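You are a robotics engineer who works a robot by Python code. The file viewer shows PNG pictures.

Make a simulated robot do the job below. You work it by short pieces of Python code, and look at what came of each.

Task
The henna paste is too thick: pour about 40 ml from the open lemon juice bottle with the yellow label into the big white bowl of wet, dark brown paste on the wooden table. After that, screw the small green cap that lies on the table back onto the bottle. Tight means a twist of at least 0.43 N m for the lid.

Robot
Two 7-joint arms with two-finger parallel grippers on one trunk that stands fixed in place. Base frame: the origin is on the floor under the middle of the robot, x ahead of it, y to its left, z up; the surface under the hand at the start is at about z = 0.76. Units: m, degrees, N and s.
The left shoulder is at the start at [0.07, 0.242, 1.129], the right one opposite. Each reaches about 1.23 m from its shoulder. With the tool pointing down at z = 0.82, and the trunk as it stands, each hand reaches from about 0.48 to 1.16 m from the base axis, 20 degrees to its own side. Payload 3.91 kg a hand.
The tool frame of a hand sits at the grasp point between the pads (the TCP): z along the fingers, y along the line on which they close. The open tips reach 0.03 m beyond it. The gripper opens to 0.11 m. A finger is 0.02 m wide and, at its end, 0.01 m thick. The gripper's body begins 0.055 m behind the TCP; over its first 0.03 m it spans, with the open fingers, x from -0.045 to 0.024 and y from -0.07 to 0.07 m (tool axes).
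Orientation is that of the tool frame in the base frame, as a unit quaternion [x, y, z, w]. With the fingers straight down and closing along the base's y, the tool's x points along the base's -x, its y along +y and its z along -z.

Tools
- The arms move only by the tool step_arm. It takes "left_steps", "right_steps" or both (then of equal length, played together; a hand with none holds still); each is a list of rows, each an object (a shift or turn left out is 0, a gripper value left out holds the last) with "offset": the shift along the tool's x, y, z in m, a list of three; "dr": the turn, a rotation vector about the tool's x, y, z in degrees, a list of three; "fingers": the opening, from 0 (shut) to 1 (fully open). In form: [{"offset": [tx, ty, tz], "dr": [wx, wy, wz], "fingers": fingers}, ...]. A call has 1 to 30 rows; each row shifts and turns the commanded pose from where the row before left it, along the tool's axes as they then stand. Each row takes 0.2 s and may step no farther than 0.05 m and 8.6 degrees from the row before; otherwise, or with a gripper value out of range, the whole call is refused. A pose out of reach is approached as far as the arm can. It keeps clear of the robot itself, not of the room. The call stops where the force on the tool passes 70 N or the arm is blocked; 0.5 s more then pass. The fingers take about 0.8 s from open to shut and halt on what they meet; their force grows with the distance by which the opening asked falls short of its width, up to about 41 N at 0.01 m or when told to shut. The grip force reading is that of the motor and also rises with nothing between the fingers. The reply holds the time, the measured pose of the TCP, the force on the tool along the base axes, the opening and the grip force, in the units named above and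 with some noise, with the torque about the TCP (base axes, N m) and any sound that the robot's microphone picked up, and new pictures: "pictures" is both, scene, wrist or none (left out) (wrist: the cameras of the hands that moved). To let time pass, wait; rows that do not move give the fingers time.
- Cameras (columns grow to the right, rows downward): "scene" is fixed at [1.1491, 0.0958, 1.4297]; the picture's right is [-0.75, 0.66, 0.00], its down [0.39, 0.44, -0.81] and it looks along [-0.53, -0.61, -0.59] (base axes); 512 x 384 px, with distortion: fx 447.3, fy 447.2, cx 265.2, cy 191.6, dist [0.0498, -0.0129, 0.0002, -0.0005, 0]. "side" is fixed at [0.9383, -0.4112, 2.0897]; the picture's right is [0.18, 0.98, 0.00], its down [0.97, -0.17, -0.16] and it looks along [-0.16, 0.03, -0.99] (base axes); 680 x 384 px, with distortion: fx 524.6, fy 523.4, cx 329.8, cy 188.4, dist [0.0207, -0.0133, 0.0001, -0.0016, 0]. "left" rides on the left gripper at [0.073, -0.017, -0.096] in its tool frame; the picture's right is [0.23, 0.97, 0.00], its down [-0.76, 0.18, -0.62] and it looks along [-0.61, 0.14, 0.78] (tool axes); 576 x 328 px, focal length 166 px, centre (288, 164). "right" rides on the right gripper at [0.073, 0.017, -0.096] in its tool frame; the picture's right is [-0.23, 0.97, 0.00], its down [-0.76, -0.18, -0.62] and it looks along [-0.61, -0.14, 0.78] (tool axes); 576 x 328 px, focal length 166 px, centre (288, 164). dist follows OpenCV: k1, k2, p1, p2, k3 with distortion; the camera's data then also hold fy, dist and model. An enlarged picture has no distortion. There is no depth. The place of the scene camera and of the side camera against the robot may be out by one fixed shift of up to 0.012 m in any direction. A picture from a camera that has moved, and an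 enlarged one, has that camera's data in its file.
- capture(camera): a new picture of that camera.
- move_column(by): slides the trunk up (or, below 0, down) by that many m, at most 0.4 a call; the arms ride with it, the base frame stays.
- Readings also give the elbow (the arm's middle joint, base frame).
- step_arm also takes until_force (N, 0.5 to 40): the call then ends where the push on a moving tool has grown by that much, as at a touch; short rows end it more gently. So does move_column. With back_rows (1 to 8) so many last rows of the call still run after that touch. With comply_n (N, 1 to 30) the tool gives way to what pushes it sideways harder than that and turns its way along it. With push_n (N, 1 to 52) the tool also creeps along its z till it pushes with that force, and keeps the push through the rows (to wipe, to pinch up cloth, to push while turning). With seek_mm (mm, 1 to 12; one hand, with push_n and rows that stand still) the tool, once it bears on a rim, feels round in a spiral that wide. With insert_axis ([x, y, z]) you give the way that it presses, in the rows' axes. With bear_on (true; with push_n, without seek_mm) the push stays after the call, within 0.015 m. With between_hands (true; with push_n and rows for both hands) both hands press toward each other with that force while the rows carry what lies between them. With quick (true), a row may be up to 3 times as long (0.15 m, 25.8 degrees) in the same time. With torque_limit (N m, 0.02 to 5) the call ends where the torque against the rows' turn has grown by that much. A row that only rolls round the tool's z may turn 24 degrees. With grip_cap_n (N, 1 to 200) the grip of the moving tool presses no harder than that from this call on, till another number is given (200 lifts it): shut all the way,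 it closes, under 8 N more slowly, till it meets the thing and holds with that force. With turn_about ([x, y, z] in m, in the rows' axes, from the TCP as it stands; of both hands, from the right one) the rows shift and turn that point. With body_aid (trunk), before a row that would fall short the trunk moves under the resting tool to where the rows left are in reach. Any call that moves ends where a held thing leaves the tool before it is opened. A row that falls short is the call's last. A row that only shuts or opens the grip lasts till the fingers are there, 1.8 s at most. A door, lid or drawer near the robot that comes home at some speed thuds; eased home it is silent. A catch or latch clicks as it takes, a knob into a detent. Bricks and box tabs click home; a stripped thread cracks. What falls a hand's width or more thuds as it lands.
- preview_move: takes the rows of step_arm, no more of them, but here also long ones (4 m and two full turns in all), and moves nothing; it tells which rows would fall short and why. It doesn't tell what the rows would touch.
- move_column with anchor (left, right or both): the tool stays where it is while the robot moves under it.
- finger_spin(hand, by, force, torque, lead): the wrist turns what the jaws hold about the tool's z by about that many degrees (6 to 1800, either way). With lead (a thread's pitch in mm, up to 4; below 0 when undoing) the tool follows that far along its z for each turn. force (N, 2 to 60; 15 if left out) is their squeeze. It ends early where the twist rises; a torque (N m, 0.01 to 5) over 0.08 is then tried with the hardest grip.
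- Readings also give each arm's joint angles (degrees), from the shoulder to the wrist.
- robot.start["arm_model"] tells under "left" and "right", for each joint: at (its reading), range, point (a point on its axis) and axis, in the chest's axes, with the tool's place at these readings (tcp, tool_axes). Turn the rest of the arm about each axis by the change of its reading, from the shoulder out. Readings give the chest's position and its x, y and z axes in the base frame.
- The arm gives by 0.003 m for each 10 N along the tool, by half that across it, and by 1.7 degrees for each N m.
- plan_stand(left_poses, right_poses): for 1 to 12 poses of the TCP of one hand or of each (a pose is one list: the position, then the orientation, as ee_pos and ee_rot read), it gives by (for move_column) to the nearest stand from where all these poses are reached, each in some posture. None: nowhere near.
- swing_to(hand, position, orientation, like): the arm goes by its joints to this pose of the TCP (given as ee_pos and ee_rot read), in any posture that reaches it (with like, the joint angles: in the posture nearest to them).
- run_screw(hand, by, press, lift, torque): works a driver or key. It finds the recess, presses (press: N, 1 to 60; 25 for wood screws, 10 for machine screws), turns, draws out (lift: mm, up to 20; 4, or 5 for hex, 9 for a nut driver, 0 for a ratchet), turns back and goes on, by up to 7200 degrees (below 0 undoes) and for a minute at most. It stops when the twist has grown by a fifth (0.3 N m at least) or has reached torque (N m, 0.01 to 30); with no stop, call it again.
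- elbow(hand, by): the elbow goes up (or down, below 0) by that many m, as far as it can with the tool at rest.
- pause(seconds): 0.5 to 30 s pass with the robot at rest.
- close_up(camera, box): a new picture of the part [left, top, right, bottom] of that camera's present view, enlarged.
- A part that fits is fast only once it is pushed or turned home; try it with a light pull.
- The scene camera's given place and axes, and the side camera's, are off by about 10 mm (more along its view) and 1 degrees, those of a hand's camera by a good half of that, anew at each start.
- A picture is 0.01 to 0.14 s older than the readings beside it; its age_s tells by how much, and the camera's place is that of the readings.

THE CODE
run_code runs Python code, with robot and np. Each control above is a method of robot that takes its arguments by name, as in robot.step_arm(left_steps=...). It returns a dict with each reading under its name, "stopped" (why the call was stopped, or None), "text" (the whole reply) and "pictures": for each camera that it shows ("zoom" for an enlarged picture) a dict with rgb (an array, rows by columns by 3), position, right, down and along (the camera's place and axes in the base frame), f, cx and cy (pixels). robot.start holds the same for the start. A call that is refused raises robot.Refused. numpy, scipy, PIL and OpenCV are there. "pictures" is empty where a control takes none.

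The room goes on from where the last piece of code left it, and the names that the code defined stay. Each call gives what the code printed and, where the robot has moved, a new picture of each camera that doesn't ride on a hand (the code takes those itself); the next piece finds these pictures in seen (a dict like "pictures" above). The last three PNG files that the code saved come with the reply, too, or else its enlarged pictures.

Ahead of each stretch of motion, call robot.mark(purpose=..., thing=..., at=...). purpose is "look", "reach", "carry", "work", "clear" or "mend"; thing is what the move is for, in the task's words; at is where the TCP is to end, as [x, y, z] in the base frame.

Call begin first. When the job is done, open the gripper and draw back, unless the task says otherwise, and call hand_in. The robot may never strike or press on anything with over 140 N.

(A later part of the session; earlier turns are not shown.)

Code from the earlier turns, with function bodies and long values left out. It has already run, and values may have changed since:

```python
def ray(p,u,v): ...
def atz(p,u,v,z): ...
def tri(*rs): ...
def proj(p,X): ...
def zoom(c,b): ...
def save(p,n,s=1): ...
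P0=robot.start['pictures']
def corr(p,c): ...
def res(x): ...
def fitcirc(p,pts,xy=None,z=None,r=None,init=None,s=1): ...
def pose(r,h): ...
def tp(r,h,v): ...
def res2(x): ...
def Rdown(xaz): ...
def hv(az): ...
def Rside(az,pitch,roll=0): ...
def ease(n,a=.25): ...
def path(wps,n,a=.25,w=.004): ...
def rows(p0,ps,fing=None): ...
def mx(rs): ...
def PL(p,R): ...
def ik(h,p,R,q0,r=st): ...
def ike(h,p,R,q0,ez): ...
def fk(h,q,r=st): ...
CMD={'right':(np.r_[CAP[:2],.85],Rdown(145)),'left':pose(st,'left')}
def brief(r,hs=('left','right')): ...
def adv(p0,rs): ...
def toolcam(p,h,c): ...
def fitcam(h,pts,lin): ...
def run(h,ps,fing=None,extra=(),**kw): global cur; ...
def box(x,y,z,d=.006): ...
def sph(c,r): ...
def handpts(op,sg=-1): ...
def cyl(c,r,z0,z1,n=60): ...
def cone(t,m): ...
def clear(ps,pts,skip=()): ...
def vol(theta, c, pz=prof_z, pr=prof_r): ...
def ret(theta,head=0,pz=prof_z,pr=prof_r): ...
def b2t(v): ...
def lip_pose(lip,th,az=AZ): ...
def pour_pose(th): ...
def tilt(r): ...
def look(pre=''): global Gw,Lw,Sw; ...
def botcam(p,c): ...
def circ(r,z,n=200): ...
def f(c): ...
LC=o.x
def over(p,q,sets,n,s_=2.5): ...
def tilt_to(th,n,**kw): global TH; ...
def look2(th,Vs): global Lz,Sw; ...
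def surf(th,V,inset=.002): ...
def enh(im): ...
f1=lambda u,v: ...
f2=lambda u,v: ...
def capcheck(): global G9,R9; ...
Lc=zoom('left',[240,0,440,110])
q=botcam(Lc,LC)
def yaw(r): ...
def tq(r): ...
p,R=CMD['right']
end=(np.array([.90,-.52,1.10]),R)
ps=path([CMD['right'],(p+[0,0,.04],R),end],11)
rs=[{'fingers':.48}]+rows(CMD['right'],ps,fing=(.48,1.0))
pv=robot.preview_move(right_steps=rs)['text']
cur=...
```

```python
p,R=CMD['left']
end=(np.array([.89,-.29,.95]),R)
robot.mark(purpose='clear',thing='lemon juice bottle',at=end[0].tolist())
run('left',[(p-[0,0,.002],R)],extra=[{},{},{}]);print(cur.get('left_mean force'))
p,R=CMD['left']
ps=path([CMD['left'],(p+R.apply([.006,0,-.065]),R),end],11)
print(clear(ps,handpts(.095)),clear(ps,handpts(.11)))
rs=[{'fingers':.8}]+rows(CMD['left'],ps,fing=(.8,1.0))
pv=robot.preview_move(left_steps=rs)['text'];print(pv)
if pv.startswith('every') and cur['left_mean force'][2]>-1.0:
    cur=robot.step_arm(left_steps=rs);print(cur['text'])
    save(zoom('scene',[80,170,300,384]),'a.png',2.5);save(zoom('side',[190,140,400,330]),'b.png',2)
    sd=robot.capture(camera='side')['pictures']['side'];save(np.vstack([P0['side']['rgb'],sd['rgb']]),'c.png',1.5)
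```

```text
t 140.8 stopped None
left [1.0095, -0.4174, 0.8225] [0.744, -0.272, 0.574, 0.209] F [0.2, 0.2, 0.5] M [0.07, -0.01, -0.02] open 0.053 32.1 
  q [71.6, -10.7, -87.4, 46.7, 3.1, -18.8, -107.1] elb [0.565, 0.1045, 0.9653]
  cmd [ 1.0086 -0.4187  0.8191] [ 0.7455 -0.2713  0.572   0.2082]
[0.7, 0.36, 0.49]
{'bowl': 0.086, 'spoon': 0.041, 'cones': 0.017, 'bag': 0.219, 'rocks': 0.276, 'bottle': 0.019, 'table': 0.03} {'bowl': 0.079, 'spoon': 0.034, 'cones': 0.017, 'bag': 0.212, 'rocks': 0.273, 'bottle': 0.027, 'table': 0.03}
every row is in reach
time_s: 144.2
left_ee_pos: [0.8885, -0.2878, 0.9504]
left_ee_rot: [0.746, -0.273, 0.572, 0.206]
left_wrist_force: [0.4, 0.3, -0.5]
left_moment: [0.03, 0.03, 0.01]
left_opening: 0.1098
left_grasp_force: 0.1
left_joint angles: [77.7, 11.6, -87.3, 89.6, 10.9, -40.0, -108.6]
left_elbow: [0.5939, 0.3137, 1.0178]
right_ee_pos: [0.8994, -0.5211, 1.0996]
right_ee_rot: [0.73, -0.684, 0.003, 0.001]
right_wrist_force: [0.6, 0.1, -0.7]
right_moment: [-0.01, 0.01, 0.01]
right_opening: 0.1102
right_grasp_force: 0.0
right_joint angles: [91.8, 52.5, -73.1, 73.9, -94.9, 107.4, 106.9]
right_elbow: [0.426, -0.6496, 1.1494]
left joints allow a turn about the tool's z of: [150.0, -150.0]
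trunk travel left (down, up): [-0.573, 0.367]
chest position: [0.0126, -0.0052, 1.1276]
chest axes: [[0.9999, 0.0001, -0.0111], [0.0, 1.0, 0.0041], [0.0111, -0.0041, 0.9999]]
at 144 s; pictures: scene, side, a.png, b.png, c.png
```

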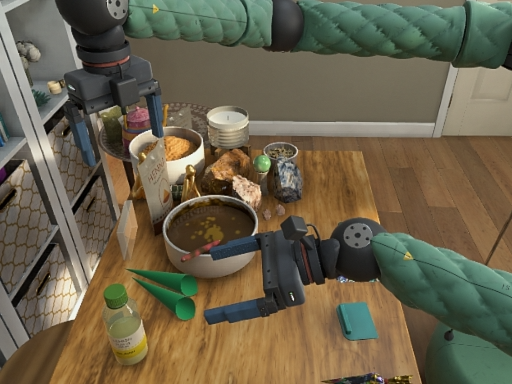

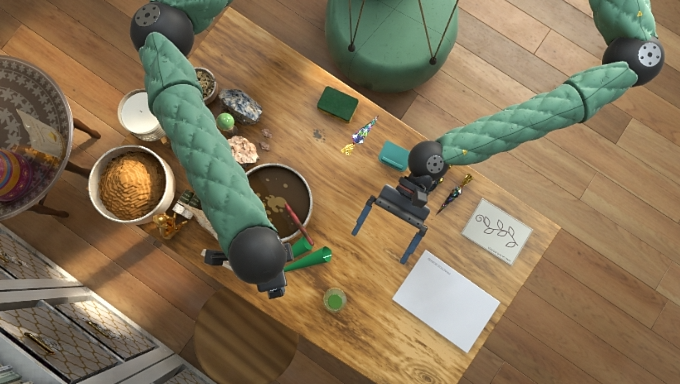

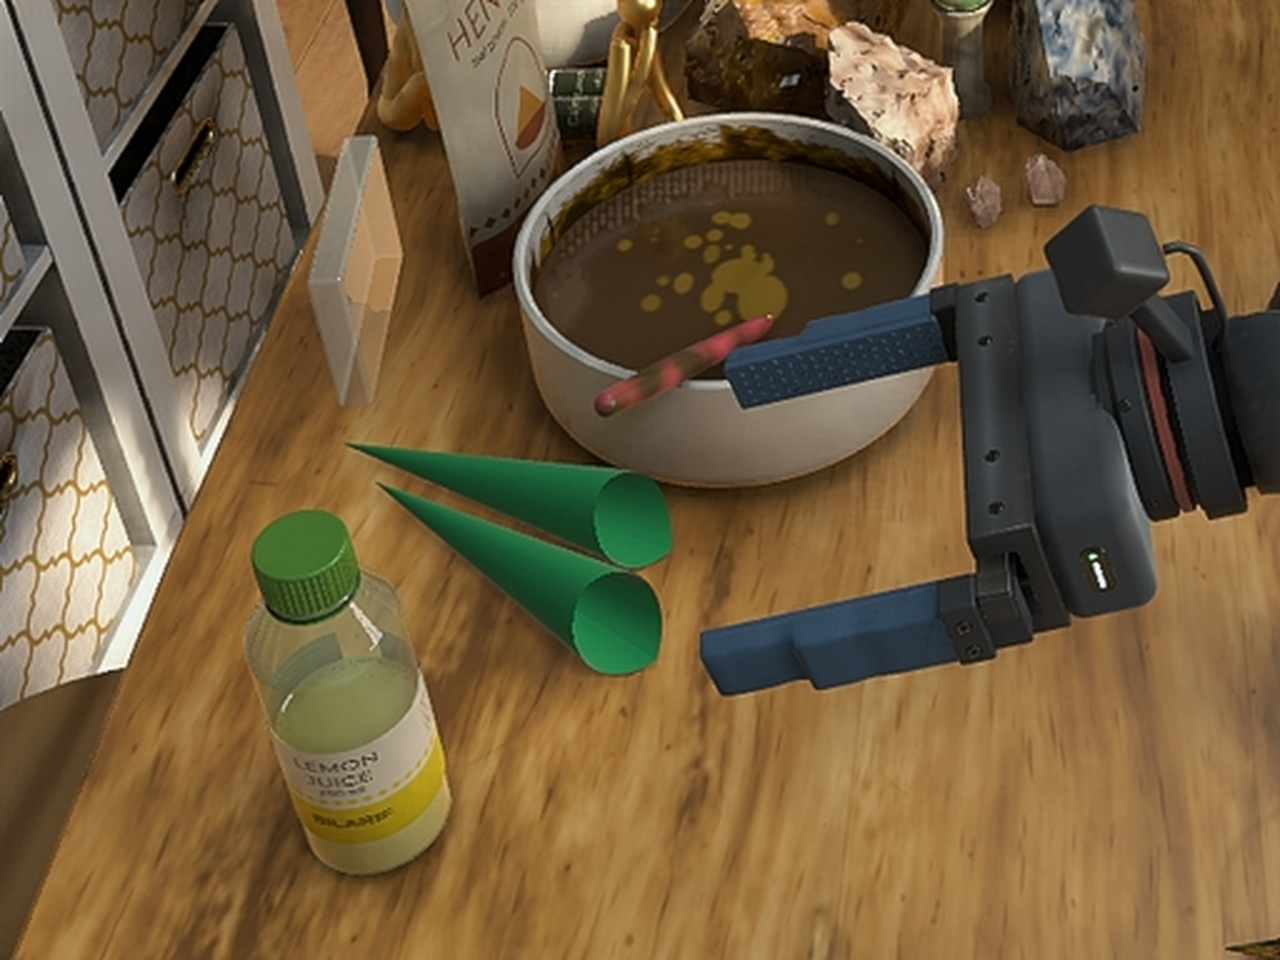

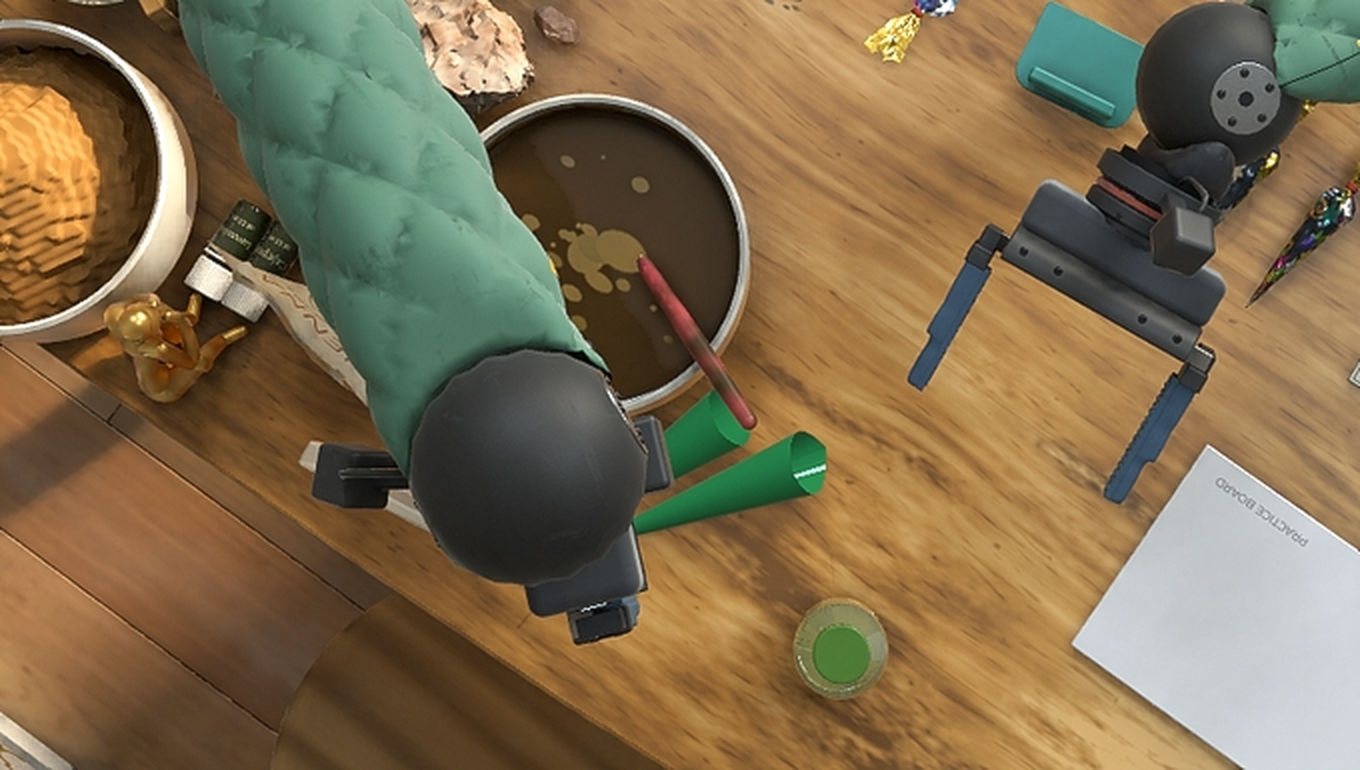

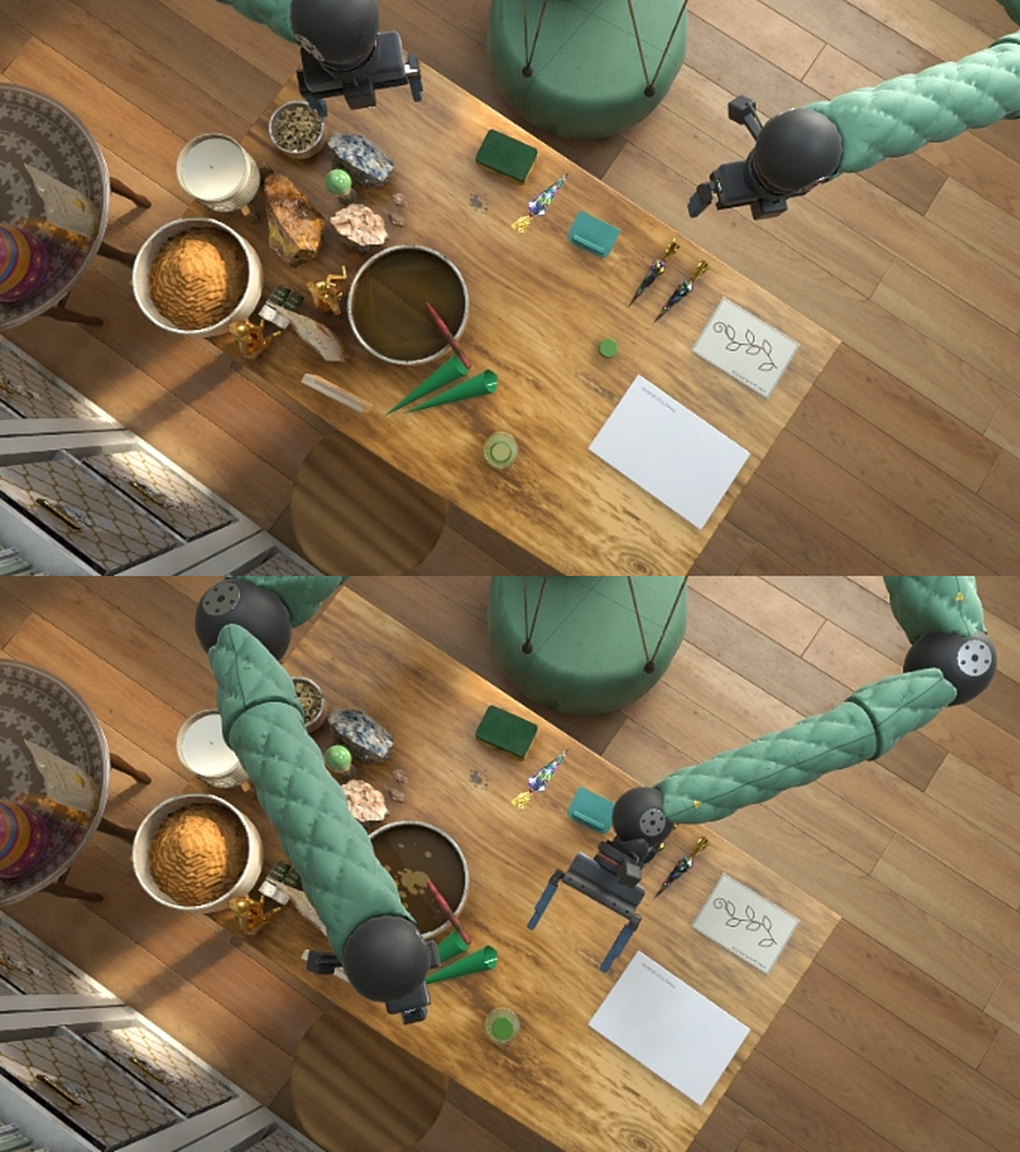

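Request:
hand_in()

```text
Handed in.
```

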